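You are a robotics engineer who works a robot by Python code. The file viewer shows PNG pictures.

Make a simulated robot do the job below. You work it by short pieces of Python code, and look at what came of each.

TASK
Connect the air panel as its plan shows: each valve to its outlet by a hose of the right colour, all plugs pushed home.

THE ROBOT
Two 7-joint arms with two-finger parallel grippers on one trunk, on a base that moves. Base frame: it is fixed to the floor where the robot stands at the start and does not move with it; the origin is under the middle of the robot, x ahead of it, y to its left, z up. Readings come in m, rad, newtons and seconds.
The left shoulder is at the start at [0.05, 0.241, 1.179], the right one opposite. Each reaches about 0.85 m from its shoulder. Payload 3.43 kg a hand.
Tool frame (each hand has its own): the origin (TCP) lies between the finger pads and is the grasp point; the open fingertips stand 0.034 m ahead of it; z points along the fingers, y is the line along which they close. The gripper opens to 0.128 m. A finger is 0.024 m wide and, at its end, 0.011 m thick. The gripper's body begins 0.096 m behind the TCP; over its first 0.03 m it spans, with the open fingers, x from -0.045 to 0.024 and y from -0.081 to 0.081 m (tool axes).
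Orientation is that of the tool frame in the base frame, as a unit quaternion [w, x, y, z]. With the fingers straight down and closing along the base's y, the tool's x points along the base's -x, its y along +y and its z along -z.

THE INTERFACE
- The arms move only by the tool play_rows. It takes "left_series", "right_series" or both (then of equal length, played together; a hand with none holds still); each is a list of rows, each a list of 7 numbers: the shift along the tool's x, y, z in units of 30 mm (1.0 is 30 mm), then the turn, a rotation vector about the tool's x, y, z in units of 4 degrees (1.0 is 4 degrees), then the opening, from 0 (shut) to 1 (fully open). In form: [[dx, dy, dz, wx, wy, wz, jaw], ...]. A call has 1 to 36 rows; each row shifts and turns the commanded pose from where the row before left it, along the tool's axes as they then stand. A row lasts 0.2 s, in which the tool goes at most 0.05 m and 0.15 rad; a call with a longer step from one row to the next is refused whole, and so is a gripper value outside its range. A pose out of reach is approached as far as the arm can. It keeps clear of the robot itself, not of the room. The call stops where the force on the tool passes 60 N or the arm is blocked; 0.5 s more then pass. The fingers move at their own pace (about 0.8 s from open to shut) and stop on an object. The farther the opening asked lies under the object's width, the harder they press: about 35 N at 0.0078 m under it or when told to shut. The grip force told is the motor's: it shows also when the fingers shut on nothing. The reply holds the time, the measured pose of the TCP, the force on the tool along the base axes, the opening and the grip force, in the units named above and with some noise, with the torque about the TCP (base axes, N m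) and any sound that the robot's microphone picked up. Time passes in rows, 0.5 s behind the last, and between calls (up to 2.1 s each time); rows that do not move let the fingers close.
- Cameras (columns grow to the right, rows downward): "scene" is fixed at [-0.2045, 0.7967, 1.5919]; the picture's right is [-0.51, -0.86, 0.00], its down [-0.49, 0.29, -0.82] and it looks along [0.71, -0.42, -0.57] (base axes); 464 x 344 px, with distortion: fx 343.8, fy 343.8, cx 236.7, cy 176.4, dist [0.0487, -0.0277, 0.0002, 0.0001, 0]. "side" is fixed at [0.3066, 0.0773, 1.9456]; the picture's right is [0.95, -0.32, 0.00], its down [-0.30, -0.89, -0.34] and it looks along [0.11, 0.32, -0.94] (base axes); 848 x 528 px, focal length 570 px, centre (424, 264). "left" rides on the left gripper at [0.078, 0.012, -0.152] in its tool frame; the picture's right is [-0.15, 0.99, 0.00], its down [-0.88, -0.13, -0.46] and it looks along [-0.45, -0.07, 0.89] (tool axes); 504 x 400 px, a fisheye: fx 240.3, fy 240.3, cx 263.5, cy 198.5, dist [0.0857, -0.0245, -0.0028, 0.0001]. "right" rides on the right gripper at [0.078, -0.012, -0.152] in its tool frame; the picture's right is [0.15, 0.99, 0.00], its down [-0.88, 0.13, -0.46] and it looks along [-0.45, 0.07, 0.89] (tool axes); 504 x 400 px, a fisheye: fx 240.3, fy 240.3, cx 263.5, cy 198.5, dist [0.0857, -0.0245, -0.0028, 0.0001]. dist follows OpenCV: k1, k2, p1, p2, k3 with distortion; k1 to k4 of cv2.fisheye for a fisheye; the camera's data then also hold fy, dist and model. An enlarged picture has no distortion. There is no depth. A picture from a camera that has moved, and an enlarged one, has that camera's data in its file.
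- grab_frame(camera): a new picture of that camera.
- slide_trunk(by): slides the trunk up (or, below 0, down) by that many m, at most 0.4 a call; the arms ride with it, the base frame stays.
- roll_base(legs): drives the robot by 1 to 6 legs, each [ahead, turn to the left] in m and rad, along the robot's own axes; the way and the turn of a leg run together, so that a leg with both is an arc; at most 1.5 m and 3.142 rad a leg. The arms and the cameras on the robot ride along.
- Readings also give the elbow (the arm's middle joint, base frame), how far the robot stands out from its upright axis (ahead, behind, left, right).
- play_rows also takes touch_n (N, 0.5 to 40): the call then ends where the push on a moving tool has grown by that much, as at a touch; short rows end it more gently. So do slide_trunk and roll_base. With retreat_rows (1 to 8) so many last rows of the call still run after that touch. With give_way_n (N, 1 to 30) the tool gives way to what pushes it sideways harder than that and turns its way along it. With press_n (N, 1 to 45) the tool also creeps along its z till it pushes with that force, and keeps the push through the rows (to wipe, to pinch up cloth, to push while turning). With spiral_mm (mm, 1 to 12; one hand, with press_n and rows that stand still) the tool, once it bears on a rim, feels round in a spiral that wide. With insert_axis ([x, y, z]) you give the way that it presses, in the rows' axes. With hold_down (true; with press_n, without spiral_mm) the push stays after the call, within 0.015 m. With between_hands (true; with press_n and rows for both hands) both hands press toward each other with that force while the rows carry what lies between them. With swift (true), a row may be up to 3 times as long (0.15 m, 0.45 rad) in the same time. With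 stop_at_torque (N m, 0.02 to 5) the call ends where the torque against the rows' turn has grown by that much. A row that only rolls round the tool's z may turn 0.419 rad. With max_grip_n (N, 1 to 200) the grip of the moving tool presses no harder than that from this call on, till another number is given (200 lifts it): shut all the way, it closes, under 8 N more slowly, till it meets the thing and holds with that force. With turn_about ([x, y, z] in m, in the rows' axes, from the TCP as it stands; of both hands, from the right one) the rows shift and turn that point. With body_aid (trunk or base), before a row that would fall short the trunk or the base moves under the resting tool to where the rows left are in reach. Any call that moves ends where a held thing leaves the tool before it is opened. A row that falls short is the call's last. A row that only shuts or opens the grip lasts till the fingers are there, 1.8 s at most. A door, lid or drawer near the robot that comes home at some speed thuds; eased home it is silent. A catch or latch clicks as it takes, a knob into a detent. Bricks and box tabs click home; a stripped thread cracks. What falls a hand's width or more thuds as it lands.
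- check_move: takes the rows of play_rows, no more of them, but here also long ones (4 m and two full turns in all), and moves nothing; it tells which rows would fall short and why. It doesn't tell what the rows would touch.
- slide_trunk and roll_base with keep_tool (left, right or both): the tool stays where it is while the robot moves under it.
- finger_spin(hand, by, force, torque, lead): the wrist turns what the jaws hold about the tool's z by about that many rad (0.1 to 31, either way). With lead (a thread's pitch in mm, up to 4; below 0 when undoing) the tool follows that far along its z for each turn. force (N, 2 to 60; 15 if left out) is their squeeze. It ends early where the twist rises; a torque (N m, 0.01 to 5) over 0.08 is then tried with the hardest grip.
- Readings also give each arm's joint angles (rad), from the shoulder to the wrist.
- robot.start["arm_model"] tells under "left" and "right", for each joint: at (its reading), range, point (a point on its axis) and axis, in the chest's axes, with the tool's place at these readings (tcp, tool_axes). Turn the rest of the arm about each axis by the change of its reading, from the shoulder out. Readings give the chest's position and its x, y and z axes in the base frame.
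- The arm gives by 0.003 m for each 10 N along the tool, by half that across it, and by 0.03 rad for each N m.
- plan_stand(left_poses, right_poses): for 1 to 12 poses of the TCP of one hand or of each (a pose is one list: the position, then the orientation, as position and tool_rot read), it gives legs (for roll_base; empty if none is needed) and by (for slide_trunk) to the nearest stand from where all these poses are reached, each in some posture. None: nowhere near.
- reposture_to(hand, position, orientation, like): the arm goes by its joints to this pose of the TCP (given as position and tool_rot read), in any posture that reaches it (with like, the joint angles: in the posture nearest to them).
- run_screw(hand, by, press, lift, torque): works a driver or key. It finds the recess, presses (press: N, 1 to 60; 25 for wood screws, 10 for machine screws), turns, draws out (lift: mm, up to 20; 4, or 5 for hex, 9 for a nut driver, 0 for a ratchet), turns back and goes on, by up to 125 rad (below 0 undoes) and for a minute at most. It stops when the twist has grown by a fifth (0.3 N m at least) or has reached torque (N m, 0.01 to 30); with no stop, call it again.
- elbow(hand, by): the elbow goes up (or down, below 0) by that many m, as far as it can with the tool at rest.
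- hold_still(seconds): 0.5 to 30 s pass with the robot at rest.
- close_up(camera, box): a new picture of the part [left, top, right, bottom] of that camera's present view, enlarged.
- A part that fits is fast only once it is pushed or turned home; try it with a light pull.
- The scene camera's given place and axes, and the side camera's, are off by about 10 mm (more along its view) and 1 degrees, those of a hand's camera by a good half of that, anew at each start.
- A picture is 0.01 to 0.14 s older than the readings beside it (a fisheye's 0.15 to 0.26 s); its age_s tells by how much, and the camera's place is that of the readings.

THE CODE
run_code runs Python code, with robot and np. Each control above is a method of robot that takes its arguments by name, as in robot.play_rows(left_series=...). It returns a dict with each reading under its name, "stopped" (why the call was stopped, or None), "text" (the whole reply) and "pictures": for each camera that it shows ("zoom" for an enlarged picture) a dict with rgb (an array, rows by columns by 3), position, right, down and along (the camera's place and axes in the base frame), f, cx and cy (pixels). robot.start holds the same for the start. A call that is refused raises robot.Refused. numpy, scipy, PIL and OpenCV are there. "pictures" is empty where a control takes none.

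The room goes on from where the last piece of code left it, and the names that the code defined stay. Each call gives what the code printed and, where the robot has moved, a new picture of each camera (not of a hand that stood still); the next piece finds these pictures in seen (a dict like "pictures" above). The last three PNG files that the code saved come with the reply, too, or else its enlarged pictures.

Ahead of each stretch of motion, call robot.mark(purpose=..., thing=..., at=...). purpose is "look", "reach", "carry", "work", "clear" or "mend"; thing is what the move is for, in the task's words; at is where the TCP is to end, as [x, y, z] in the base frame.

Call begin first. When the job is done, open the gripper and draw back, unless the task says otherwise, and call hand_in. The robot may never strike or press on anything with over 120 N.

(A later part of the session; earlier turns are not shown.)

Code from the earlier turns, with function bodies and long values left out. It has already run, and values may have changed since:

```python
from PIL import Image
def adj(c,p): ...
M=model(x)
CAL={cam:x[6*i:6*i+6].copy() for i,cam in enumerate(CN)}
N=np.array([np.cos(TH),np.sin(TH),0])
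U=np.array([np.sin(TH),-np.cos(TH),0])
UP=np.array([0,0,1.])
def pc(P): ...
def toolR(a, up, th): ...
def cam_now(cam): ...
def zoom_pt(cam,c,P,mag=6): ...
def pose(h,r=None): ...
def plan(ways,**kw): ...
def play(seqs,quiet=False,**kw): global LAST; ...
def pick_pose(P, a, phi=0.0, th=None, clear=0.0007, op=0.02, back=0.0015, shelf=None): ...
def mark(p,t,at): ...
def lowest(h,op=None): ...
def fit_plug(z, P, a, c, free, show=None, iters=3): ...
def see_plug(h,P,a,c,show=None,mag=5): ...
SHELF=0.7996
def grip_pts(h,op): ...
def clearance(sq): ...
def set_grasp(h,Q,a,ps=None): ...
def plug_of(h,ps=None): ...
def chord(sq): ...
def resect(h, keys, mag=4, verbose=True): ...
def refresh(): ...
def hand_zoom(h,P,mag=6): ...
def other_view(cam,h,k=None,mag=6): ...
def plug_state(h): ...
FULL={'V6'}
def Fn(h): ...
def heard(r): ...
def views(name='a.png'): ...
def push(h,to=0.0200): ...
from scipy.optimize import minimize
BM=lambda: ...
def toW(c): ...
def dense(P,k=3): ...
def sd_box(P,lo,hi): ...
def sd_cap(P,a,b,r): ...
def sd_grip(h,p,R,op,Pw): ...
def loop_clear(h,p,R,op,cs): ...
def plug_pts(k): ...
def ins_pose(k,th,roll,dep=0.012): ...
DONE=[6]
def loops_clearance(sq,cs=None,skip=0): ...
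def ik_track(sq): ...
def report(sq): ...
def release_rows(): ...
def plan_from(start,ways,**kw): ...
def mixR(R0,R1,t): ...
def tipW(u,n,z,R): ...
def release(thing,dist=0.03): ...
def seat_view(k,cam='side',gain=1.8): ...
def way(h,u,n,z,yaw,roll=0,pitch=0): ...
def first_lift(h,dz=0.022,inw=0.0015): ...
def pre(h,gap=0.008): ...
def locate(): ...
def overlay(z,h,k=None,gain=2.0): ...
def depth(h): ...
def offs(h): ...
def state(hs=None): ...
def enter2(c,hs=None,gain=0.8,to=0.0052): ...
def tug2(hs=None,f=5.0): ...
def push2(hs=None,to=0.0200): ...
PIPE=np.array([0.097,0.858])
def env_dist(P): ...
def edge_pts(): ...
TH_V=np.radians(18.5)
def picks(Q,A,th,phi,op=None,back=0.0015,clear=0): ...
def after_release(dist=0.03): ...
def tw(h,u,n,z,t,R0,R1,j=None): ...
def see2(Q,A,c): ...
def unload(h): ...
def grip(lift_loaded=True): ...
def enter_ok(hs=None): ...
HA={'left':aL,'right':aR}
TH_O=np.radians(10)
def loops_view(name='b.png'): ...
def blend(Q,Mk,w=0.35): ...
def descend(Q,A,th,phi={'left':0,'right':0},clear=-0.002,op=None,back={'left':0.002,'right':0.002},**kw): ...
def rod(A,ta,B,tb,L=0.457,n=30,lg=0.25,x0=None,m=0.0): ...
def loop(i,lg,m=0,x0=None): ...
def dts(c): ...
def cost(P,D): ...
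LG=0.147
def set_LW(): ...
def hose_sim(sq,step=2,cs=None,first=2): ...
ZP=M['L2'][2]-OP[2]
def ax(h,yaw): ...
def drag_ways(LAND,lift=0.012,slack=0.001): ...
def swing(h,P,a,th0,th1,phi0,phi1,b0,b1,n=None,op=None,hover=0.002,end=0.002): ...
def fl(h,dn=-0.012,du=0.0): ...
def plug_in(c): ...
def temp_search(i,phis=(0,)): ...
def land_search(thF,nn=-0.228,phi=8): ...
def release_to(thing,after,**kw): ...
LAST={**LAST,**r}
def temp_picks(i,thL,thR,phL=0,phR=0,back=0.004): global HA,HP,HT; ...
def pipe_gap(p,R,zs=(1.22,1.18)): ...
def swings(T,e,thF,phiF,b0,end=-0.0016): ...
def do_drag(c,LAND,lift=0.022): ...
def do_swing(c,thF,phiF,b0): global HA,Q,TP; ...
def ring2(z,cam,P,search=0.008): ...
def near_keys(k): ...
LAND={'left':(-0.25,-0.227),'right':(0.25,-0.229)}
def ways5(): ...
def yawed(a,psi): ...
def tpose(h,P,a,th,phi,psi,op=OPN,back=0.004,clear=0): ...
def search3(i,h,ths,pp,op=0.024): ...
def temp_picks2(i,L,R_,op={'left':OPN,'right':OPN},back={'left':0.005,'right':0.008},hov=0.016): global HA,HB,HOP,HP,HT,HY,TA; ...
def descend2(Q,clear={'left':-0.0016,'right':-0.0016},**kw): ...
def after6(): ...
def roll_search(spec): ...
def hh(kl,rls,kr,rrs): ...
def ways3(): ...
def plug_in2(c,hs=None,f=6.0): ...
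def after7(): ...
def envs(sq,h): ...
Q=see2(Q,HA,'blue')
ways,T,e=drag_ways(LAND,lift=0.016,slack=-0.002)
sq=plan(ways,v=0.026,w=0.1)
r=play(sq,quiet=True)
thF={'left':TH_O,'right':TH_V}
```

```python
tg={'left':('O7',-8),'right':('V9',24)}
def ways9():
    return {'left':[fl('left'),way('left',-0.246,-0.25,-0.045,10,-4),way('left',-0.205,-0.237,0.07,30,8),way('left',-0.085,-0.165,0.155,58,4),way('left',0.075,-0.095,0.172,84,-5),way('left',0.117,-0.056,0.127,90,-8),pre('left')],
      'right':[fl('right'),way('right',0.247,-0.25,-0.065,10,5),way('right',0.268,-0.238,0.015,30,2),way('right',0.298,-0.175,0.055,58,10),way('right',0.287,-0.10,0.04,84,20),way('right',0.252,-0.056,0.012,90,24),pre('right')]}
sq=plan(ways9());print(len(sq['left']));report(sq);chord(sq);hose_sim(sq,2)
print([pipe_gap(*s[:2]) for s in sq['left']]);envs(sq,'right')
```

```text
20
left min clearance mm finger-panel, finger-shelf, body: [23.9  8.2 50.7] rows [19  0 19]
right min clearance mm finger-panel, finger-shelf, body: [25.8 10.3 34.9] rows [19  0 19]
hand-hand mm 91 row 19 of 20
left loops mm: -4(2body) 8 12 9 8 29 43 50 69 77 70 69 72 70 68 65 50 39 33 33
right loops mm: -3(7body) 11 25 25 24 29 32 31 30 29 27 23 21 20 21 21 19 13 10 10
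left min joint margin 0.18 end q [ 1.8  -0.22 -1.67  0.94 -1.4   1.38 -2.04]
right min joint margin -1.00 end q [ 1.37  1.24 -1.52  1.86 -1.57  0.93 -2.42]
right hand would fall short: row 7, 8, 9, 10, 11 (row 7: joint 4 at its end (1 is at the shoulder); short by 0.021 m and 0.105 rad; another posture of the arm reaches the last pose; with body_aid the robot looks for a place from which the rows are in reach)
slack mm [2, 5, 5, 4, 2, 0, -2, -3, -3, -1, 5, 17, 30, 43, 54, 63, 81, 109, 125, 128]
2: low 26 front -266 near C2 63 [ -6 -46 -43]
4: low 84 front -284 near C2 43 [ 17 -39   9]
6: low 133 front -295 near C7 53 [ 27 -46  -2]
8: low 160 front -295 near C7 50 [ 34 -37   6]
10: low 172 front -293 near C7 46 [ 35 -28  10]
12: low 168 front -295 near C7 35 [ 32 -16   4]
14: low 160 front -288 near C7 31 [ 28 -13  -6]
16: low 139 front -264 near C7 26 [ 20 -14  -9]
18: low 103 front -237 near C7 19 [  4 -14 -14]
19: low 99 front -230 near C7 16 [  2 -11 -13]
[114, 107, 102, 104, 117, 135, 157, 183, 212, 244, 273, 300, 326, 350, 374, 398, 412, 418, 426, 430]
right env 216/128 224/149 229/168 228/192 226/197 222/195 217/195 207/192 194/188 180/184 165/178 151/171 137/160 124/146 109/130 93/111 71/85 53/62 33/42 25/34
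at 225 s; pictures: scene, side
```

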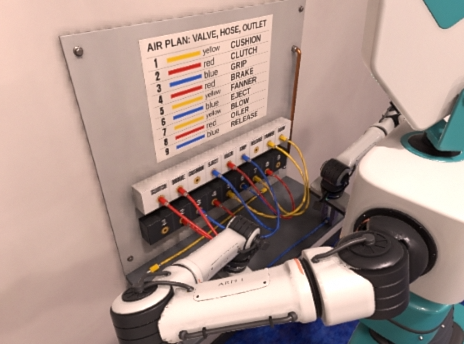

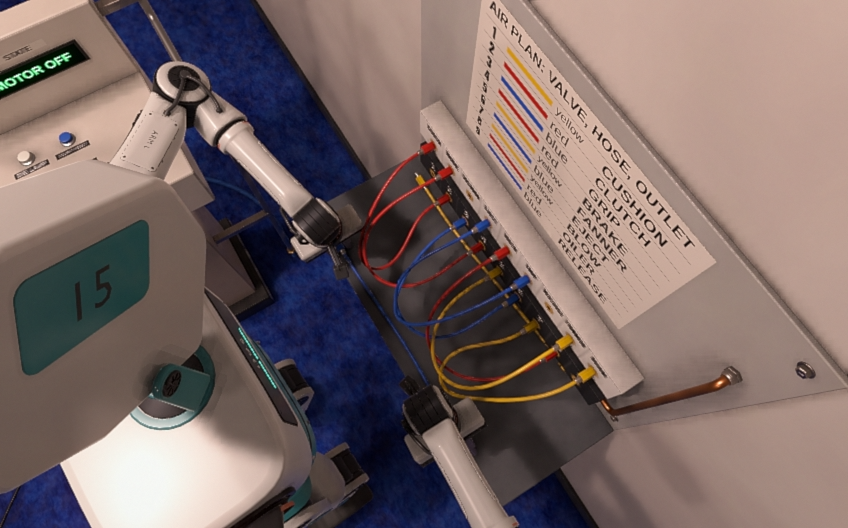

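```python
def ways9():
    return {'left':[fl('left'),way('left',-0.246,-0.25,-0.045,10,-4),way('left',-0.185,-0.237,0.07,30,8),way('left',-0.05,-0.165,0.155,58,4),way('left',0.085,-0.095,0.172,84,-5),way('left',0.118,-0.056,0.127,90,-8),pre('left')],
      'right':[fl('right'),way('right',0.248,-0.248,-0.07,10,4),way('right',0.285,-0.225,-0.03,28,-3),way('right',0.315,-0.16,0.0,55,4),way('right',0.292,-0.095,0.012,83,19),way('right',0.255,-0.054,0.005,90,24),pre('right')]}
sq=plan(ways9());print(len(sq['left']));report(sq);chord(sq);hose_sim(sq,2)
print([pipe_gap(*s[:2]) for s in sq['left']]);envs(sq,'right')
```

```text
21
left min clearance mm finger-panel, finger-shelf, body: [23.9  7.5 50.7] rows [20  0 20]
right min clearance mm finger-panel, finger-shelf, body: [25.8 10.  34.9] rows [20  0 20]
hand-hand mm 91 row 20 of 21
left loops mm: -4(2body) 7(2body) 12 9 8 29 36 47 70 69 65 70 73 71 71 68 65 52 40 34 33
right loops mm: -3(7body) 9 23 22 20 18 18 19 21 24 27 29 28 28 28 29 31 27 19 12 10
left min joint margin 0.18 end q [ 1.8  -0.22 -1.67  0.94 -1.4   1.38 -2.04]
right min joint margin 0.10 end q [ 1.34  1.24 -1.5   1.86 -1.57  0.94 -2.42]
every row is in reach
slack mm [2, 4, 4, 2, 0, -3, -5, -5, -4, -1, 2, 9, 19, 29, 38, 45, 53, 72, 103, 123, 128]
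2: low 24 front -262 near C2 65 [ -7 -45 -47]
4: low 67 front -276 near C2 44 [ 18 -40   5]
6: low 90 front -279 near C7 59 [ 11 -49 -33]
8: low 106 front -284 near C7 52 [ 16 -45 -21]
10: low 117 front -283 near C7 47 [ 20 -40 -14]
12: low 124 front -285 near C7 44 [ 26 -34 -14]
14: low 128 front -284 near C7 42 [ 31 -25 -17]
16: low 130 front -273 near C7 38 [ 25 -26 -13]
18: low 112 front -251 near C7 26 [ 13 -17 -16]
20: low 99 front -230 near C7 16 [  2 -11 -13]
[114, 108, 102, 104, 118, 140, 166, 192, 222, 252, 283, 311, 335, 355, 373, 390, 408, 418, 419, 426, 430]
right env 215/128 223/147 226/163 225/177 219/185 213/178 205/172 197/167 186/162 174/157 162/152 148/147 135/142 123/138 112/130 101/119 88/106 68/81 50/59 32/41 25/34
at 225 s; pictures: scene, side
```

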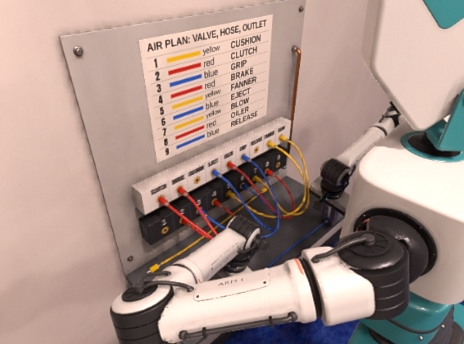

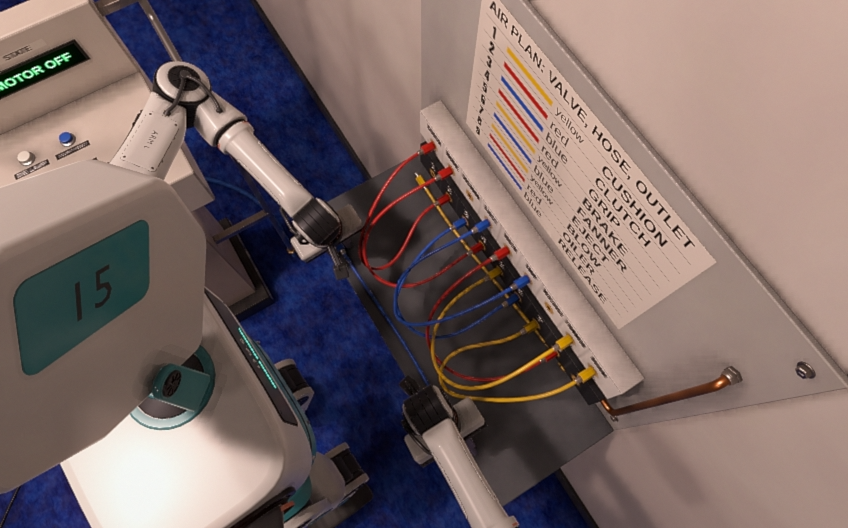

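```python
def ways9():
    return {'left':[fl('left',du=0.002),way('left',-0.232,-0.253,-0.048,12,-4),way('left',-0.14,-0.245,0.06,32,8),way('left',-0.008,-0.172,0.15,58,4),way('left',0.097,-0.095,0.17,84,-5),way('left',0.119,-0.056,0.127,90,-8),pre('left')],
      'right':[fl('right'),way('right',0.248,-0.248,-0.07,10,4),way('right',0.282,-0.226,-0.03,28,-3),way('right',0.312,-0.16,0.0,55,4),way('right',0.29,-0.095,0.012,83,19),way('right',0.255,-0.054,0.005,90,24),pre('right')]}
sq=plan(ways9());print(len(sq['left']));report(sq);chord(sq);hose_sim(sq,2)
print([pipe_gap(*s[:2]) for s in sq['left']])
```

```text
21
left min clearance mm finger-panel, finger-shelf, body: [23.9  7.9 50.7] rows [20  0 20]
right min clearance mm finger-panel, finger-shelf, body: [25.8 10.2 34.9] rows [20  0 20]
hand-hand mm 91 row 20 of 21
left loops mm: -4(2body) 10 14 15 20 30 31 57 58 55 65 72 71 71 67 68 65 56 41 34 33
right loops mm: -3(7body) 9 22 22 20 18 17 18 19 21 24 26 25 25 26 27 28 27 19 12 10
left min joint margin 0.17 end q [ 1.8  -0.22 -1.67  0.94 -1.4   1.38 -2.04]
right min joint margin 0.10 end q [ 1.35  1.24 -1.51  1.86 -1.57  0.93 -2.42]
every row is in reach
slack mm [2, 8, 14, 20, 27, 33, 38, 43, 46, 48, 49, 52, 57, 61, 64, 65, 66, 76, 103, 123, 128]
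2: low 4 front -271 near C2 68 [ -3 -47 -50]
4: low 33 front -307 near C2 59 [ 32 -50   3]
6: low 61 front -327 near C4 64 [ 16 -52  34]
8: low 88 front -334 near C7 63 [ 34 -39 -37]
10: low 107 front -323 near C7 58 [ 38 -34 -29]
12: low 118 front -310 near C7 53 [ 39 -26 -26]
14: low 124 front -298 near C7 48 [ 37 -21 -24]
16: low 129 front -280 near C7 42 [ 30 -22 -20]
18: low 112 front -252 near C7 27 [ 14 -18 -15]
20: low 99 front -230 near C7 16 [  2 -11 -13]
[114, 110, 107, 113, 136, 167, 199, 229, 258, 288, 315, 342, 365, 381, 394, 406, 417, 424, 421, 426, 430]
at 225 s; pictures: scene, side
```

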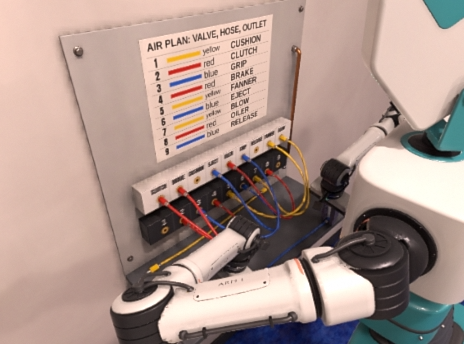

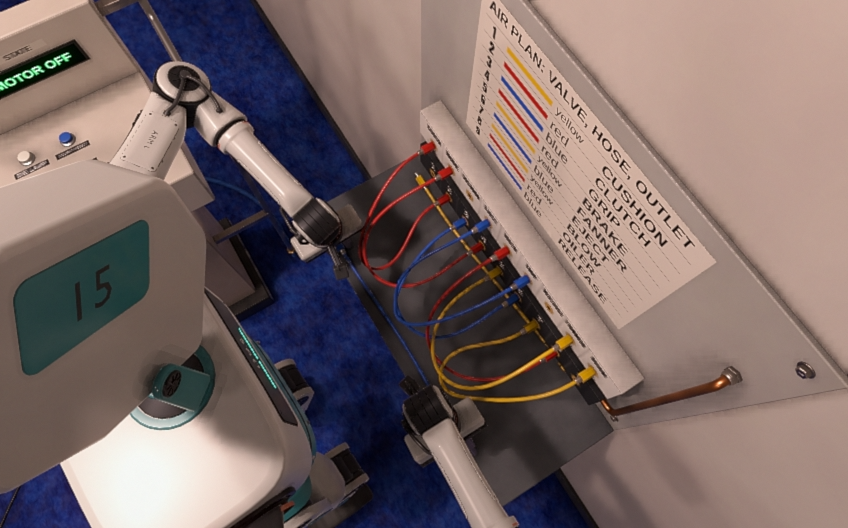

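```python
def ways9():
    return {'left':[fl('left',du=0.001),way('left',-0.239,-0.253,-0.048,12,-4),way('left',-0.155,-0.245,0.062,32,8),way('left',-0.018,-0.172,0.152,58,4),way('left',0.095,-0.095,0.17,84,-5),way('left',0.119,-0.056,0.127,90,-8),pre('left')],
      'right':[fl('right'),way('right',0.248,-0.249,-0.068,11,4),way('right',0.282,-0.226,-0.03,28,-3),way('right',0.312,-0.16,0.0,55,4),way('right',0.29,-0.095,0.012,83,19),way('right',0.255,-0.054,0.005,90,24),pre('right')]}
sq=plan(ways9());report(sq);chord(sq)
mark('reach','blue hose',pose('left')[0])
if grip():
    sq=plan(ways9());mark('carry','blue hose',sq['left'][-1][0]);r=play(sq);print(heard(r));refresh();locate();views()
    Image.fromarray(np.hstack([other_view('right','left','O7'),other_view('left','right','V9')])).save('b.png')
```

```text
left min clearance mm finger-panel, finger-shelf, body: [23.9  8.1 50.7] rows [20  0 20]
right min clearance mm finger-panel, finger-shelf, body: [25.8 10.2 34.9] rows [20  0 20]
hand-hand mm 91 row 20 of 21
left loops mm: -4(2body) 10 15 12 16 34 32 53 66 59 64 77 71 74 68 68 65 55 41 34 33
right loops mm: -3(7body) 10 24 24 21 19 18 18 19 21 24 26 25 25 26 27 28 27 19 12 10
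left min joint margin 0.17 end q [ 1.8  -0.22 -1.67  0.94 -1.4   1.38 -2.04]
right min joint margin 0.10 end q [ 1.35  1.24 -1.51  1.86 -1.57  0.93 -2.42]
every row is in reach
slack mm [2, 6, 9, 11, 16, 20, 24, 28, 31, 34, 37, 41, 48, 54, 59, 62, 64, 75, 103, 123, 128]
grip [(0.0144, 34.5, array([-0.9, -0.2,  2.3])), (0.0145, 35.2, array([-0.2,  0. ,  2.2]))]
left rows 21 err mm [-0.6  0.  -0.3] rot deg [ 0.1  -0.29  0.01]
right rows 21 err mm [ 0.  -1.1 -0.9] rot deg [-0.06 -0.01 -0.12]
t 231.3 stopped: None
  left pc [115.0395 -41.8012 140.5202] F(u,n,z) [ 0.2 -0.3  0.3] T [-0.02, 0.04, -0.01] open 0.0144 grip 34.4 q [ 1.73 -0.21 -1.54  0.96 -1.54  1.44 -2.02]
  right pc [253.0441 -49.2768  28.4202] F(u,n,z) [ 0.5 -0.1 -0.1] T [0.01, 0.0, -0.01] open 0.0145 grip 34.9 q [ 1.46  1.24 -1.65  1.86 -1.55  0.89 -2.42]
  > left joints allow a turn about the tool's z of: [0.873, -5.061]
  > right joints allow a turn about the tool's z of: [5.411, -0.524]
[]
left resect ['O7', 'V9', 'O3'] shift mm [-1.03 -0.4  -0.34] rot mrad [ 1.   1.4 -1.2] rms 0.37
left O7 off u -2.1 z -1.2  tip depth -9.2 axis [ 0.001  1.    -0.   ]
right resect ['V9', 'O7'] shift mm [ 1.17  0.04 -1.56] rot mrad [-0.3  0.4 -0.5] rms 0.14
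right V9 off u 0.9 z -2.8  tip depth -8.8 axis [ 0.001  1.    -0.001]
at 231 s; pictures: scene, right, left, side, a.png, b.png
```

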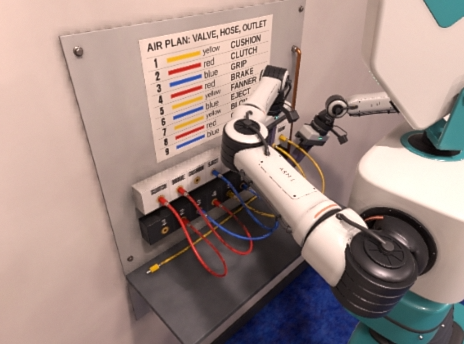

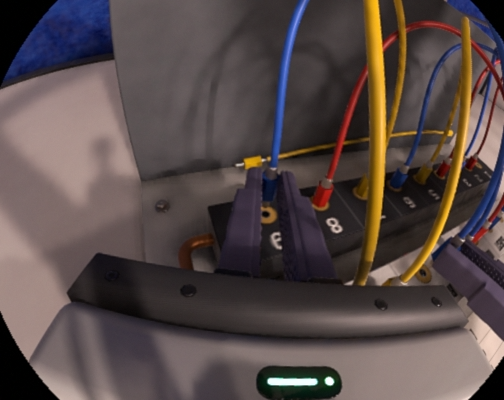

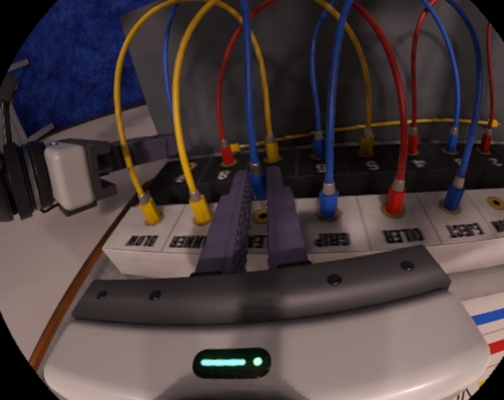

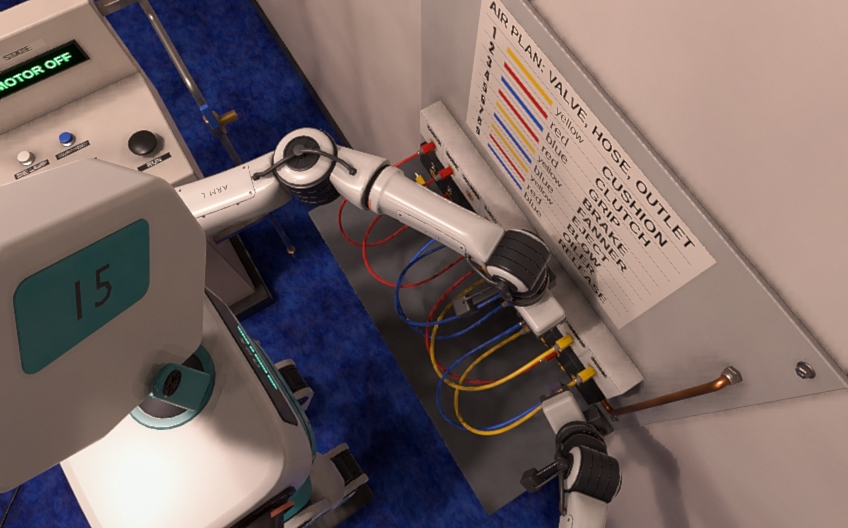

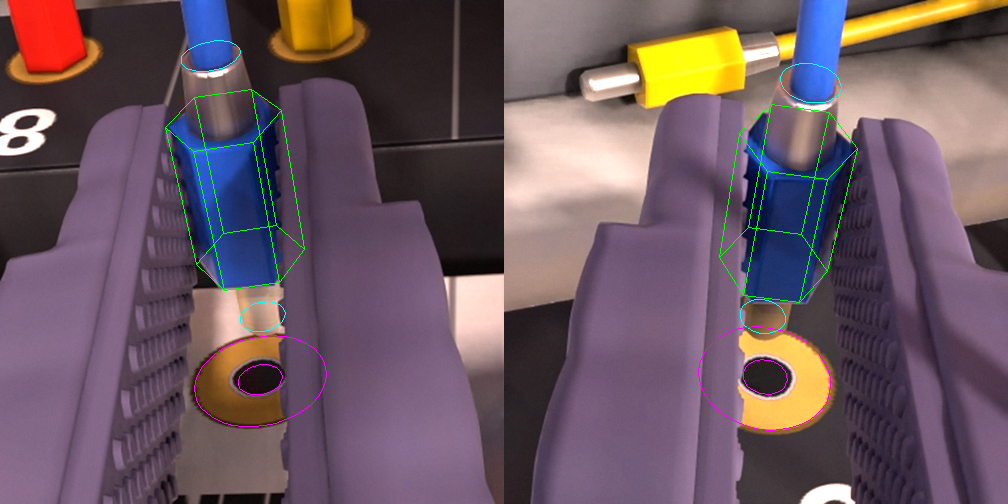

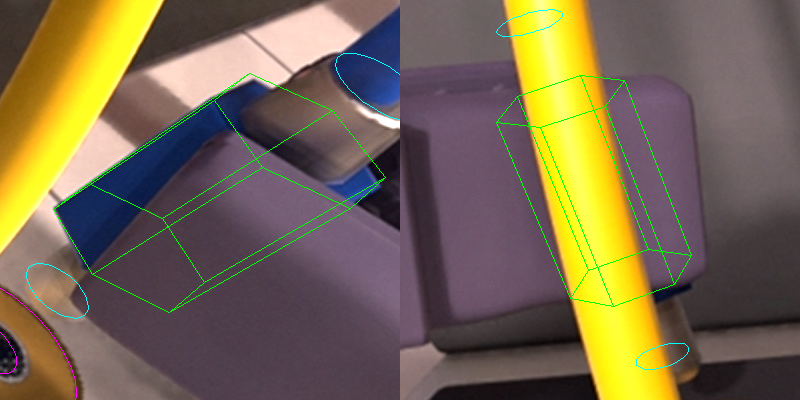

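```python
ok=plug_in2('blue');print(ok);views()
```

```text
stopped in row 6 (right hand): the force on the tool changed by as much as was asked; the commanded pose now lies on the row's line, as far along as the tool got []
left O7 off u 0.2 z 0.9  tip depth 4.4 axis [ 0.001  1.    -0.01 ]
    F [ 1.4 -1.1 -0.1]
right V9 off u -0.3 z 0.9  tip depth 3.9 axis [ 0.004  1.    -0.005]
    F [ 2.1 -1.1  0.1]
None ['heard: snap, snap']
left O7 off u 1.4 z 1.4  tip depth 13.9 axis [ 0.003  1.    -0.025]
    F [ -1.9 -13.7  -0.1]
right V9 off u 0.2 z 0.4  tip depth 12.7 axis [-0.007  1.    -0.018]
    F [  3.3 -12.3   1.4]
None []
left O7 off u 0.7 z 0.8  tip depth 11.7 axis [-0.     1.     0.002]
    F [ 2.4  3.5 -0.2]
right V9 off u 0.2 z 0.7  tip depth 12.3 axis [-0.001  1.     0.003]
    F [ 1.4  3.6 -1.2]
O7 NOT SURE
V9 HOLDS
False
at 236 s; pictures: scene, right, left, side, a.png
```

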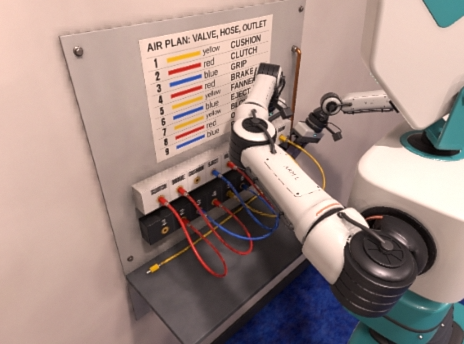

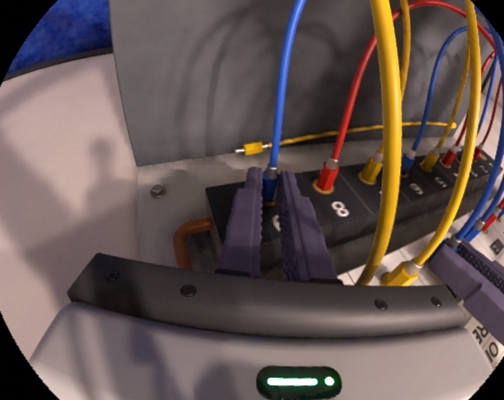

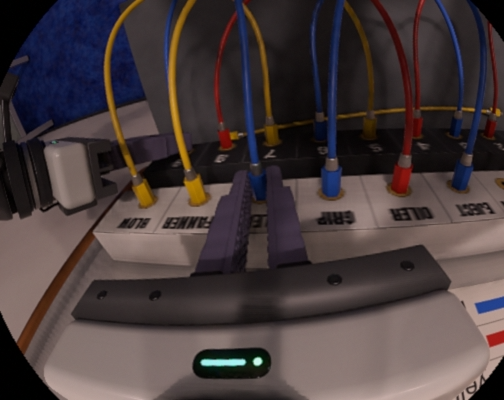

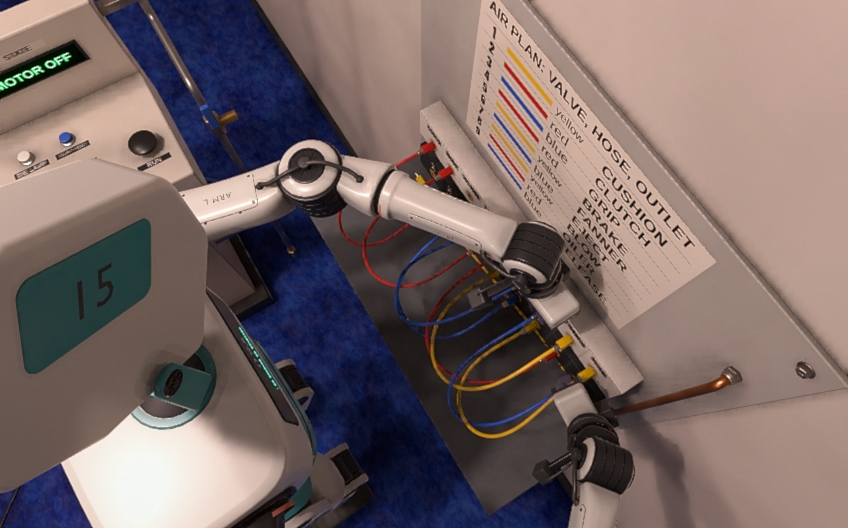

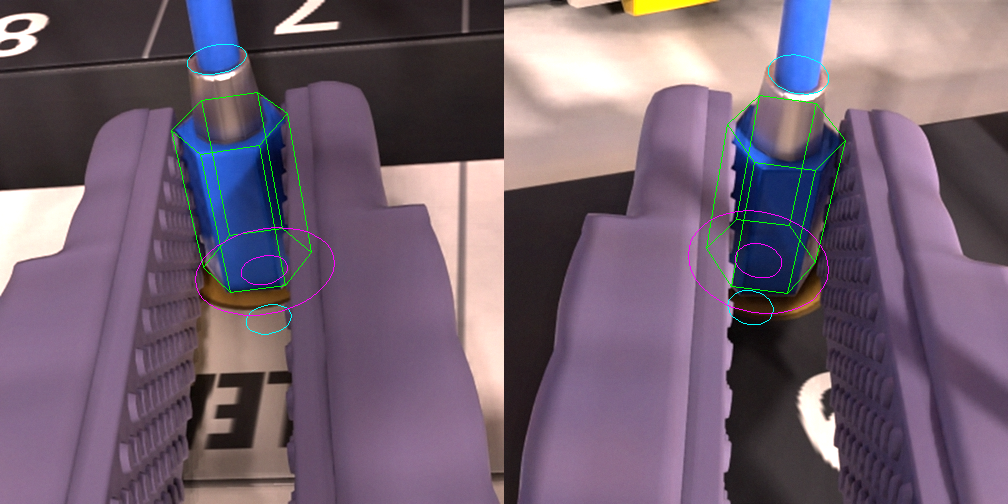

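```python
Image.fromarray(np.hstack([other_view('right','left','O7'),other_view('left','right','V9'),other_view('side','right','V9')])).save('b.png')
resect('left',['O3','V1','V9']);plug_state('left');print(LAST['left_opening'],LAST['right_opening'])
```

```text
left resect [] shift mm [0. 0. 0.] rot mrad [0. 0. 0.] rms None
left O7 off u 0.7 z 0.8  tip depth 11.7 axis [-0.     1.     0.002]
0.0144 0.0141
at 236 s; pictures: b.png
```

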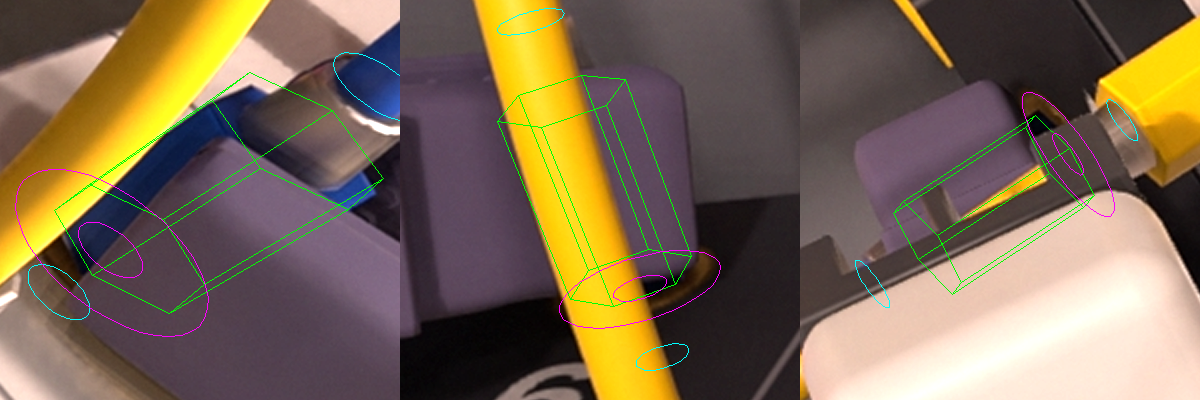

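```python
FULL.add('O7');DONE.append(9)
z8=hand_zoom('right',M['R8'],4);Image.fromarray(z8['rgb']).save('a.png')
def sim2d(path,mu=0.6,mp=0.25,n=20,steps=8,verbose=True):
    ds=np.r_[np.full(n,0.457/n),0.022,0.025];wt=np.r_[np.full(n,0.457/n),mp,0.0]*mu;EI=LG**3
    rad=np.r_[np.full(n,0.003),0.008,0.004]
    def X(th,b):
        t=np.r_[th[:n],th[n],th[n]];o=np.array(b[:2])+0.022*np.array([np.cos(b[2]),np.sin(b[2])])
        return o+np.cumsum(ds[:,None]*np.c_[np.cos(t),np.sin(t)],0),t
    b=np.array([path[0][0],path[0][1],np.radians(path[0][2])]);th=np.radians(np.linspace(0,6.6,n+1));x,_=X(th,b);out=[]
    for a0,a1 in zip(path,path[1:]):
        for s in np.arange(1,steps+1)/steps:
            q=np.array(a0)*(1-s)+np.array(a1)*s;b=np.array([q[0],q[1],np.radians(q[2])]);xp=x
            def E(th):
                x,t=X(th,b);d=np.diff(np.r_[b[2],th]);l=np.r_[0.5,np.ones(n-1),0.5]*ds[0];dx=x-xp;nr=np.sqrt((dx**2).sum(1)+1e-8);pen=np.maximum(x[:,1]+rad-0.041,0)
                e=0.5*EI*(d*d/l).sum()+(wt*nr).sum()+2e3*(pen**2).sum()
                gx=wt[:,None]*dx/nr[:,None];gx[:,1]+=4e3*pen;G=np.cumsum(gx[::-1],0)[::-1];gt=ds*(-np.sin(t)*G[:,0]+np.cos(t)*G[:,1]);g=np.r_[gt[:n],gt[n]+gt[n+1]]
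                m=EI*d/l;g=g+m-np.r_[m[1:],0];return e*1e3,g*1e3
            th=minimize(E,th,jac=True,method='BFGS',options={'maxiter':400}).x;x,t=X(th,b)
        out.append('(%.0f,%.0f,%.0f°)'%(x[n,0]*1000,x[n,1]*1000,np.degrees(th[n])))
    return ' '.join(out)
paths={'direct':[(-0.29,0.002,0),(-0.285,-0.02,8),(-0.255,-0.12,15),(-0.25,-0.228,15)],
 'push':[(-0.29,0.002,0),(-0.285,-0.02,8),(-0.21,-0.04,8),(-0.205,-0.13,15),(-0.215,-0.228,20),(-0.25,-0.228,20)],
 'bow':[(-0.29,0.002,0),(-0.285,-0.02,8),(-0.22,-0.1,0),(-0.2,-0.2,0),(-0.215,-0.228,0),(-0.25,-0.228,0)],
 'push0':[(-0.29,0.002,0),(-0.285,-0.02,8),(-0.21,-0.04,5),(-0.205,-0.13,0),(-0.215,-0.228,0),(-0.25,-0.228,0)]}
for k,pa in paths.items():
    for mu,mp in((0.4,0.15),(0.6,0.3),(1.0,0.3)): print(k,mu,mp,sim2d(pa,mu,mp))
print(pc(np.r_[PIPE,1.2]))
```

```text
direct 0.4 0.15 (213,29,6°) (218,30,4°) (181,24,30°)
direct 0.6 0.3 (213,30,6°) (217,30,3°) (182,22,27°)
direct 1.0 0.3 (213,30,6°) (216,30,5°) (181,23,25°)
push 0.4 0.15 (213,29,6°) (285,33,3°) (267,32,11°) (219,21,29°) (192,5,32°)
push 0.6 0.3 (213,30,6°) (282,33,-2°) (267,33,10°) (220,19,27°) (193,5,31°)
push 1.0 0.3 (213,30,6°) (280,31,-4°) (265,33,8°) (218,20,25°) (192,7,30°)
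bow 0.4 0.15 (213,29,6°) (259,33,8°) (240,25,29°) (215,11,37°) (191,-11,37°)
bow 0.6 0.3 (213,30,6°) (249,33,-4°) (239,27,24°) (215,14,34°) (189,-4,36°)
bow 1.0 0.3 (213,30,6°) (241,30,-5°) (237,29,19°) (213,19,31°) (187,2,35°)
push0 0.4 0.15 (213,29,6°) (285,33,4°) (266,30,16°) (216,11,35°) (191,-10,37°)
push0 0.6 0.3 (213,30,6°) (283,33,-1°) (266,31,14°) (217,12,32°) (190,-6,35°)
push0 1.0 0.3 (213,30,6°) (280,32,-4°) (264,32,11°) (216,15,29°) (189,-1,34°)
[-0.585  -0.3275  0.2767]
at 236 s; pictures: a.png
```

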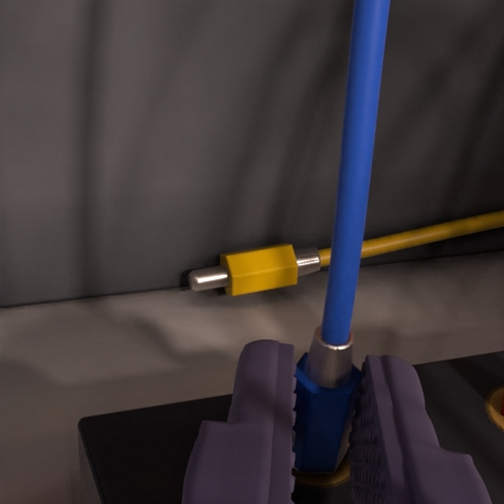

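```python
S0=[(-0.29,0.002,0),(-0.285,-0.02,8)]
paths={'P1':S0+[(-0.205,-0.04,5),(-0.205,-0.2,0),(-0.255,-0.215,0),(-0.27,-0.12,20)],
 'P2':S0+[(-0.25,-0.228,0),(-0.29,-0.228,0),(-0.28,-0.12,10),(-0.26,-0.11,20)],
 'P3':S0+[(-0.205,-0.04,5),(-0.2,-0.17,-10),(-0.245,-0.19,-10),(-0.25,-0.18,30)],
 'P4':S0+[(-0.2,-0.05,0),(-0.2,-0.14,-15),(-0.27,-0.15,-15),(-0.27,-0.14,25)],
 'P5':S0+[(-0.2,-0.05,0),(-0.195,-0.2,-10),(-0.235,-0.228,-10),(-0.235,-0.228,35)]}
for k,pa in paths.items():
    for mu,mp in((0.4,0.15),(0.8,0.3)): print(k,mu,mp,sim2d(pa,mu,mp))
def wide_pose(h,P,th,psi,op,gapb=0.004,phi=0,back=0.008,clear=0):
    # back finger gapb behind the plug's back corner
    s=-1 if h=='left' else 1;a=yawed(s*U,psi);f=np.cross(UP,a);f*=-np.sign(f@N)
    return pick_pose(P+f*(op/2-0.008-gapb),a,th=np.radians(th),phi=np.radians(phi),op=op,back=back,shelf=SHELF,clear=clear)
def clr(h,p,R,op):
    f,b=grip_pts(h,op);return '%d/%d/%d'%(loop_clear(h,p,R,op,DONE)[0]*1000,env_dist(f@R.T+p)[:3].min()*1000,env_dist(b@R.T+p).min()*1000)
for u_,n_ in((0.19,-0.005),(0.215,0.005),(0.215,0.012),(0.24,0.0)):
    for op,psi in((0.05,10),(0.07,5),(0.07,10),(0.09,3)):
        print(u_,n_,op,psi,[clr('right',*wide_pose('right',toW([u_,n_,ZP]),th,psi,op,0.007),op) for th in(-55,-60,-64,-68)])
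for op,psi in((0.03,20),(0.045,12),(0.06,8),(0.07,5)):
    o=[]
    for th in(-40,-45,-50,-55):
        p,R=wide_pose('left',M['L8'],th,psi,op);o.append(clr('left',p,R,op)+' %d'%pipe_gap(p,R))
    print('L8',op,psi,o)
```

```text
P1 0.4 0.15 (213,29,6°) (290,33,4°) (237,22,30°) (194,-10,34°) (214,-13,26°)
P1 0.8 0.3 (213,30,6°) (286,33,-4°) (237,23,26°) (192,-2,32°) (195,-0,39°)
P2 0.4 0.15 (213,29,6°) (175,20,35°) (147,-4,38°) (194,1,34°) (227,-5,21°)
P2 0.8 0.3 (213,30,6°) (176,22,29°) (146,3,36°) (154,10,53°) (157,12,64°)
P3 0.4 0.15 (213,29,6°) (290,33,4°) (250,24,29°) (207,-6,33°) (214,-5,33°)
P3 0.8 0.3 (213,30,6°) (286,33,-4°) (251,27,23°) (206,4,31°) (208,5,33°)
P4 0.4 0.15 (213,29,6°) (293,33,6°) (260,26,26°) (199,-15,28°) (210,-15,27°)
P4 0.8 0.3 (213,30,6°) (287,33,-4°) (262,29,19°) (197,-1,26°) (201,1,30°)
P5 0.4 0.15 (213,29,6°) (293,33,6°) (241,18,34°) (202,-16,38°) (212,-13,38°)
P5 0.8 0.3 (213,30,6°) (287,33,-4°) (243,22,28°) (200,-5,35°) (203,-2,39°)
0.19 -0.005 0.05 10 ['17/5/-11', '27/14/-1', '36/14/3', '44/15/4']
0.19 -0.005 0.07 5 ['23/5/-13', '33/12/-4', '41/12/4', '50/12/5']
0.19 -0.005 0.07 10 ['15/5/-11', '25/14/-1', '34/14/6', '42/15/14']
0.19 -0.005 0.09 3 ['25/5/-14', '35/11/-4', '43/11/5', '52/11/11']
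0.215 0.005 0.05 10 ['41/3/-8', '51/4/-7', '58/4/-6', '66/5/-5']
0.215 0.005 0.07 5 ['47/1/-6', '57/2/-5', '62/2/-5', '67/2/-4']
0.215 0.005 0.07 10 ['39/3/-4', '49/4/2', '56/4/3', '64/5/4']
0.215 0.005 0.09 3 ['47/1/-4', '54/1/0', '59/1/1', '64/1/1']
0.215 0.012 0.05 10 ['41/-3/-15', '51/-2/-14', '59/-2/-13', '67/-1/-12']
0.215 0.012 0.07 5 ['48/-5/-13', '57/-4/-12', '64/-4/-12', '69/-4/-11']
0.215 0.012 0.07 10 ['39/-3/-5', '49/-2/-4', '57/-2/-3', '64/-1/-2']
0.215 0.012 0.09 3 ['48/-5/-6', '55/-5/-6', '61/-5/-5', '66/-5/-5']
0.24 0.0 0.05 10 ['64/8/-3', '70/9/-2', '74/9/-1', '78/10/0']
0.24 0.0 0.07 5 ['63/6/-1', '68/7/0', '72/7/0', '76/7/0']
0.24 0.0 0.07 10 ['58/8/6', '64/9/7', '69/9/8', '73/10/9']
0.24 0.0 0.09 3 ['60/6/5', '66/6/5', '69/6/6', '73/6/6']
L8 0.03 20 ['60/8/-5 140', '77/8/-1 147', '94/8/1 166', '109/8/4 177']
L8 0.045 12 ['64/8/-7 162', '82/8/-5 183', '99/9/-3 193', '115/10/-2 194']
L8 0.06 8 ['67/7/-5 168', '84/7/-3 198', '100/8/-2 198', '117/8/-1 207']
code84:13: RuntimeWarning: invalid value encountered in sqrt
  x_=(l1*l1-l2*l2+d*d)/(2*d);r_=np.sqrt(l1*l1-x_*x_);b1=np.cross(UP,a);b1/=np.linalg.norm(b1);b2=np.cross(a,b1);o=[]
Traceback (most recent call last):
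  File "code149", line 21, in <module>
    p,R=wide_pose('left',M['L8'],th,psi,op);o.append(clr('left',p,R,op)+' %d'%pipe_gap(p,R))
                                                                              ~~~~~~~~^^^^^
  File "code84", line 17, in pipe_gap
    return round(min(o)*1000)
ValueError: cannot convert float NaN to integer
at 236 s; pictures: none, as the robot has not moved
```

```python
TA={'left':-U,'right':U};HA={'left':yawed(-U,19),'right':yawed(U,12)};HT={'left':np.radians(-50),'right':np.radians(-64)};HP={'left':10,'right':0};HOP={'left':0.028,'right':0.06};HB={'left':0.008,'right':0.008}
p,R=pick_pose(M['L8'],HA['left'],th=HT['left'],phi=np.radians(10),op=0.028,back=0.008,shelf=SHELF,clear=0);print(clr('left',p,R,0.028),pipe_gap(p,R))
PK_={'left':(p+UP*0.016,R,0.028)}
Rr=toolR(HA['right'],UP,HT['right']);PK_['right']=(tipW(0.245,-0.05,-0.075,Rr),Rr,0.06)
SAVE=dict(LAST)
def after8():
    (p0,R0),(p1,R1,j)=pose('left'),PK_['left']
    wl=[tw('left',0.105,-0.05,0.17,0.0,R0,R1),tw('left',-0.08,-0.075,0.19,0.15,R0,R1),tw('left',-0.255,-0.07,0.165,0.35,R0,R1),tw('left',-0.305,-0.066,0.07,0.58,R0,R1),tw('left',-0.303,-0.046,-0.035,0.82,R0,R1),tw('left',-0.295,-0.01,-0.082,0.97,R0,R1,j),PK_['left']]
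    (p0,R0),(p1,R1,j)=pose('right'),PK_['right']
    wr=[tw('right',0.272,-0.04,0.045,0.0,R0,R1),tw('right',0.315,-0.075,0.03,0.4,R0,R1,0.03),tw('right',0.305,-0.075,-0.04,0.8,R0,R1,0.045),PK_['right']]
    return {'left':wl,'right':wr}
wy=after8()
sq1=release_to('blue hose',{h:wy[h][:1] for h in wy});report(sq1)
full=dict(sq1)
sl=plan_from({'left':sq1['left']},{'left':wy['left'][1:]})['left'][len(sq1['left']):];sr=plan_from({'right':sq1['right']},{'right':wy['right'][1:]},w=0.08)['right'][len(sq1['right']):];print(len(sl),len(sr))
sq2={'left':sl,'right':sr+[sr[-1]]*(len(sl)-len(sr))};clearance(sq2);loops_clearance(sq2);envs(sq2,'left');envs(sq2,'right');print([pipe_gap(*s[:2]) for s in sq2['left']])
LAST.update(SAVE)
```

```text
79/9/15 127
left min clearance mm finger-panel, finger-shelf, body: [  4.3 228.4  31.3] rows [1 1 0]
right min clearance mm finger-panel, finger-shelf, body: [  5.4 113.4  15. ] rows [1 1 0]
hand-hand mm 88 row 1 of 7
left loops mm: -1(9tip) 1(9tip) 1(9tip) 15 37 52 57
right loops mm: 0(9tip) 2(9tip) 2(9tip) 10 15 19 21
left min joint margin 0.14 end q [ 1.88 -0.15 -1.56  1.03 -1.39  1.49 -2.  ]
right min joint margin 0.49 end q [ 1.39  1.32 -1.42  1.86 -1.47  1.05 -2.51]
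every row is in reach
24 27
left min clearance mm finger-panel, finger-shelf, body: [ 9.8 17.5 15.7] rows [23 23 23]
right min clearance mm finger-panel, finger-shelf, body: [29.8 49.8 44.2] rows [ 0 23  0]
hand-hand mm 147 row 0 of 24
left loops mm: 56 60 68 72 74 77 86 77 67 65 54 52 45 34 38 52 69 85 103 93 85 82 80 75
right loops mm: 22 26 32 39 45 51 56 61 65 68 69 67 65 61 58 54 52 51 52 54 56 57 56 51 47 42 39
left env 42/66 49/69 57/73 63/77 68/79 70/79 70/78 68/77 64/75 60/73 55/69 49/63 46/59 44/56 44/54 46/53 41/52 38/50 33/49 26/47 23/41 31/33 14/19 9/15
right env 29/44 32/44 36/44 39/46 42/50 45/53 47/50 49/48 51/48 52/49 52/50 51/52 51/55 50/58 49/59 48/57 47/56 46/56 46/56 45/56 45/57 42/58 39/58 36/57 30/51 23/37 21/30
[421, 394, 358, 324, 287, 252, 220, 187, 158, 133, 113, 100, 94, 89, 84, 81, 79, 79, 79, 80, 84, 94, 109, 115]
at 236 s; pictures: scene, side
```

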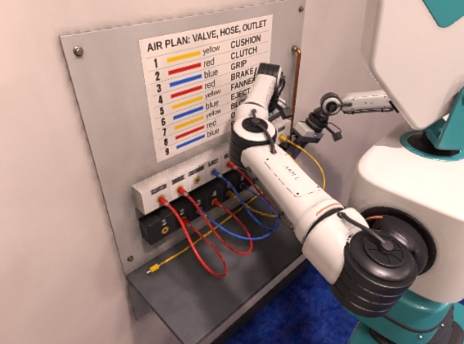

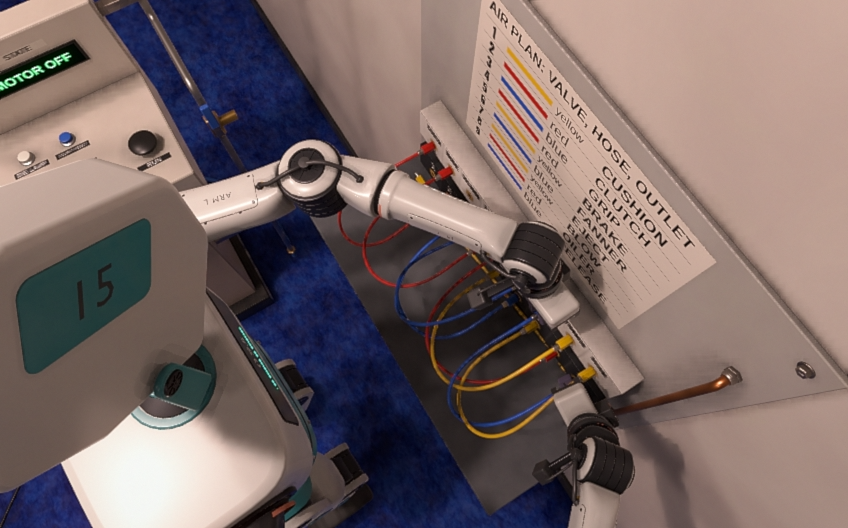

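```python
wy=after8()
sq1=release_to('blue hose',{h:wy[h][:1] for h in wy})
mark('clear','blue hose',sq1['left'][-1][0]);r=play(sq1,quiet=True);refresh();print(r['stopped'],heard(r))
sh=[];z=adj(zoom_pt('side',cam_now('side'),M['L8'],6),CAL['side']);P,s=fit_plug(z,M['L8'],-U,'yellow',[U,N],sh);print(pc(P),pc(M['L8']),s)
Image.fromarray(sh[0]).save('a.png')
Image.fromarray(np.vstack([seat_view('O7','left'),seat_view('O6','left'),seat_view('V9','side'),seat_view('O7','side')])).save('b.png')
```

```text
None []
[-0.2864 -0.0018 -0.1164] [-0.2905  0.0024 -0.1164] 0.00039515906
at 238 s; pictures: scene, right, left, side, a.png, b.png
```

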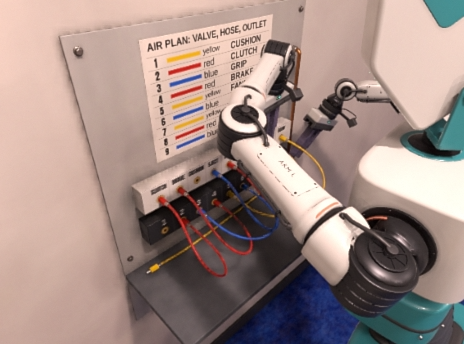

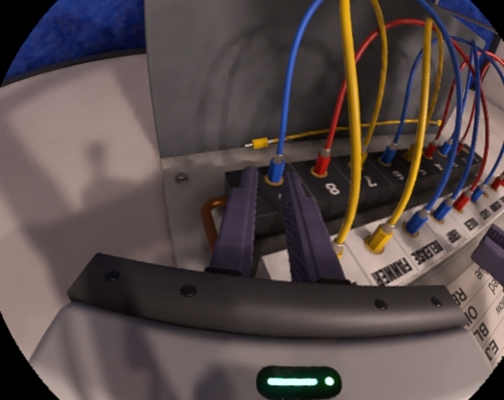

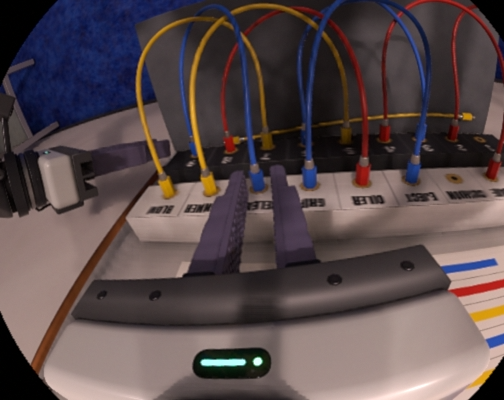

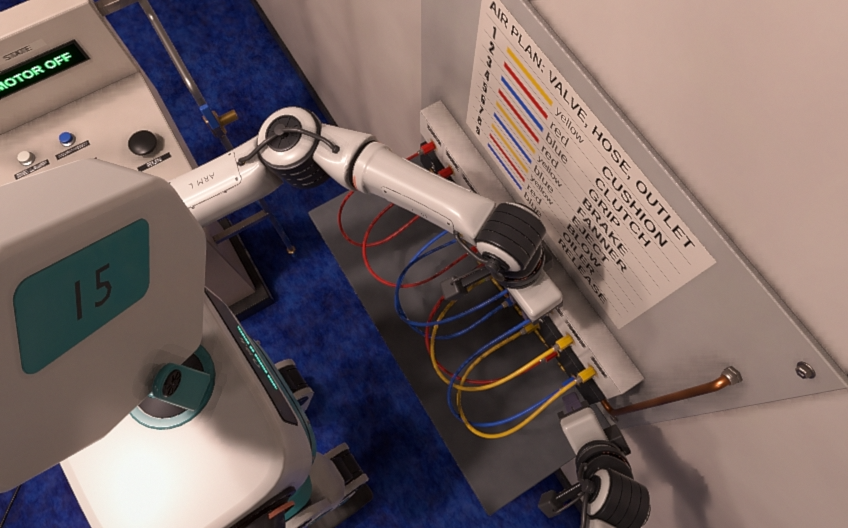

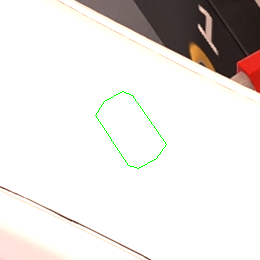

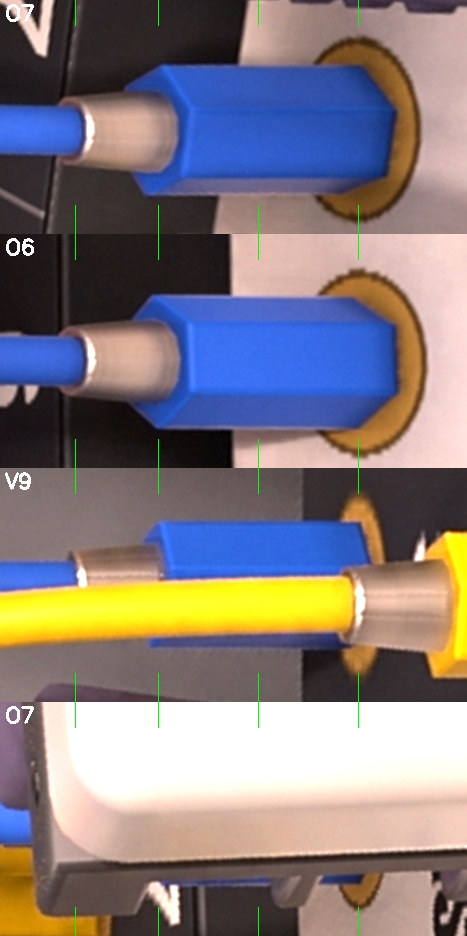

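```python
sh=[];P=see_plug('left',M['L8'],-U,'yellow',sh,mag=6);print(pc(P));Image.fromarray(sh[0]).save('a.png')
(p0,R0),(p1,R1,j)=pose('left'),PK_['left']
wl=[tw('left',-0.08,-0.075,0.19,0.15,R0,R1),tw('left',-0.255,-0.07,0.165,0.33,R0,R1),tw('left',-0.3,-0.062,0.07,0.54,R0,R1),tw('left',-0.29,-0.042,-0.035,0.78,R0,R1),tw('left',-0.29,-0.01,-0.083,0.96,R0,R1,j),PK_['left']]
sl=plan({'left':wl})['left'];sr=plan({'right':wy['right'][1:]},w=0.1)['right'];print(len(sl),len(sr))
n_=max(len(sl),len(sr));sq={'left':sl+[sl[-1]]*(n_-len(sl)),'right':sr+[sr[-1]]*(n_-len(sr))};report(sq);envs(sq,'left');print([pipe_gap(*s[:2]) for s in sq['left']])
```

```text
left plug moved by [1.2 0.  0. ] score 0.196
[-0.2893  0.0024 -0.1164]
24 22
left min clearance mm finger-panel, finger-shelf, body: [ 9.8 17.5 15.7] rows [23 23 23]
right min clearance mm finger-panel, finger-shelf, body: [21.6 39.4 30.2] rows [21 21 21]
hand-hand mm 147 row 0 of 24
left loops mm: 57 61 69 73 74 78 86 76 68 64 54 52 40 30 40 55 67 83 86 76 73 75 78 75
right loops mm: 22 28 35 43 51 58 64 67 69 67 63 58 54 52 51 53 56 57 53 48 43 39 39 39
left min joint margin 0.27 end q [ 1.    0.88 -1.34  1.06 -0.81  0.9  -1.73]
right min joint margin 0.49 end q [ 0.75  1.08 -1.18  1.16 -0.5   1.09 -1.88]
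every row is in reach
left env 43/66 49/69 57/73 64/76 68/78 70/78 69/77 67/76 64/74 60/73 55/69 49/63 44/58 42/53 39/49 36/46 31/44 27/42 22/40 20/37 18/34 27/29 15/20 9/15
[425, 397, 361, 324, 289, 254, 220, 188, 160, 134, 114, 101, 94, 89, 86, 84, 84, 84, 85, 87, 91, 98, 109, 115]
at 238 s; pictures: scene, side, a.png
```

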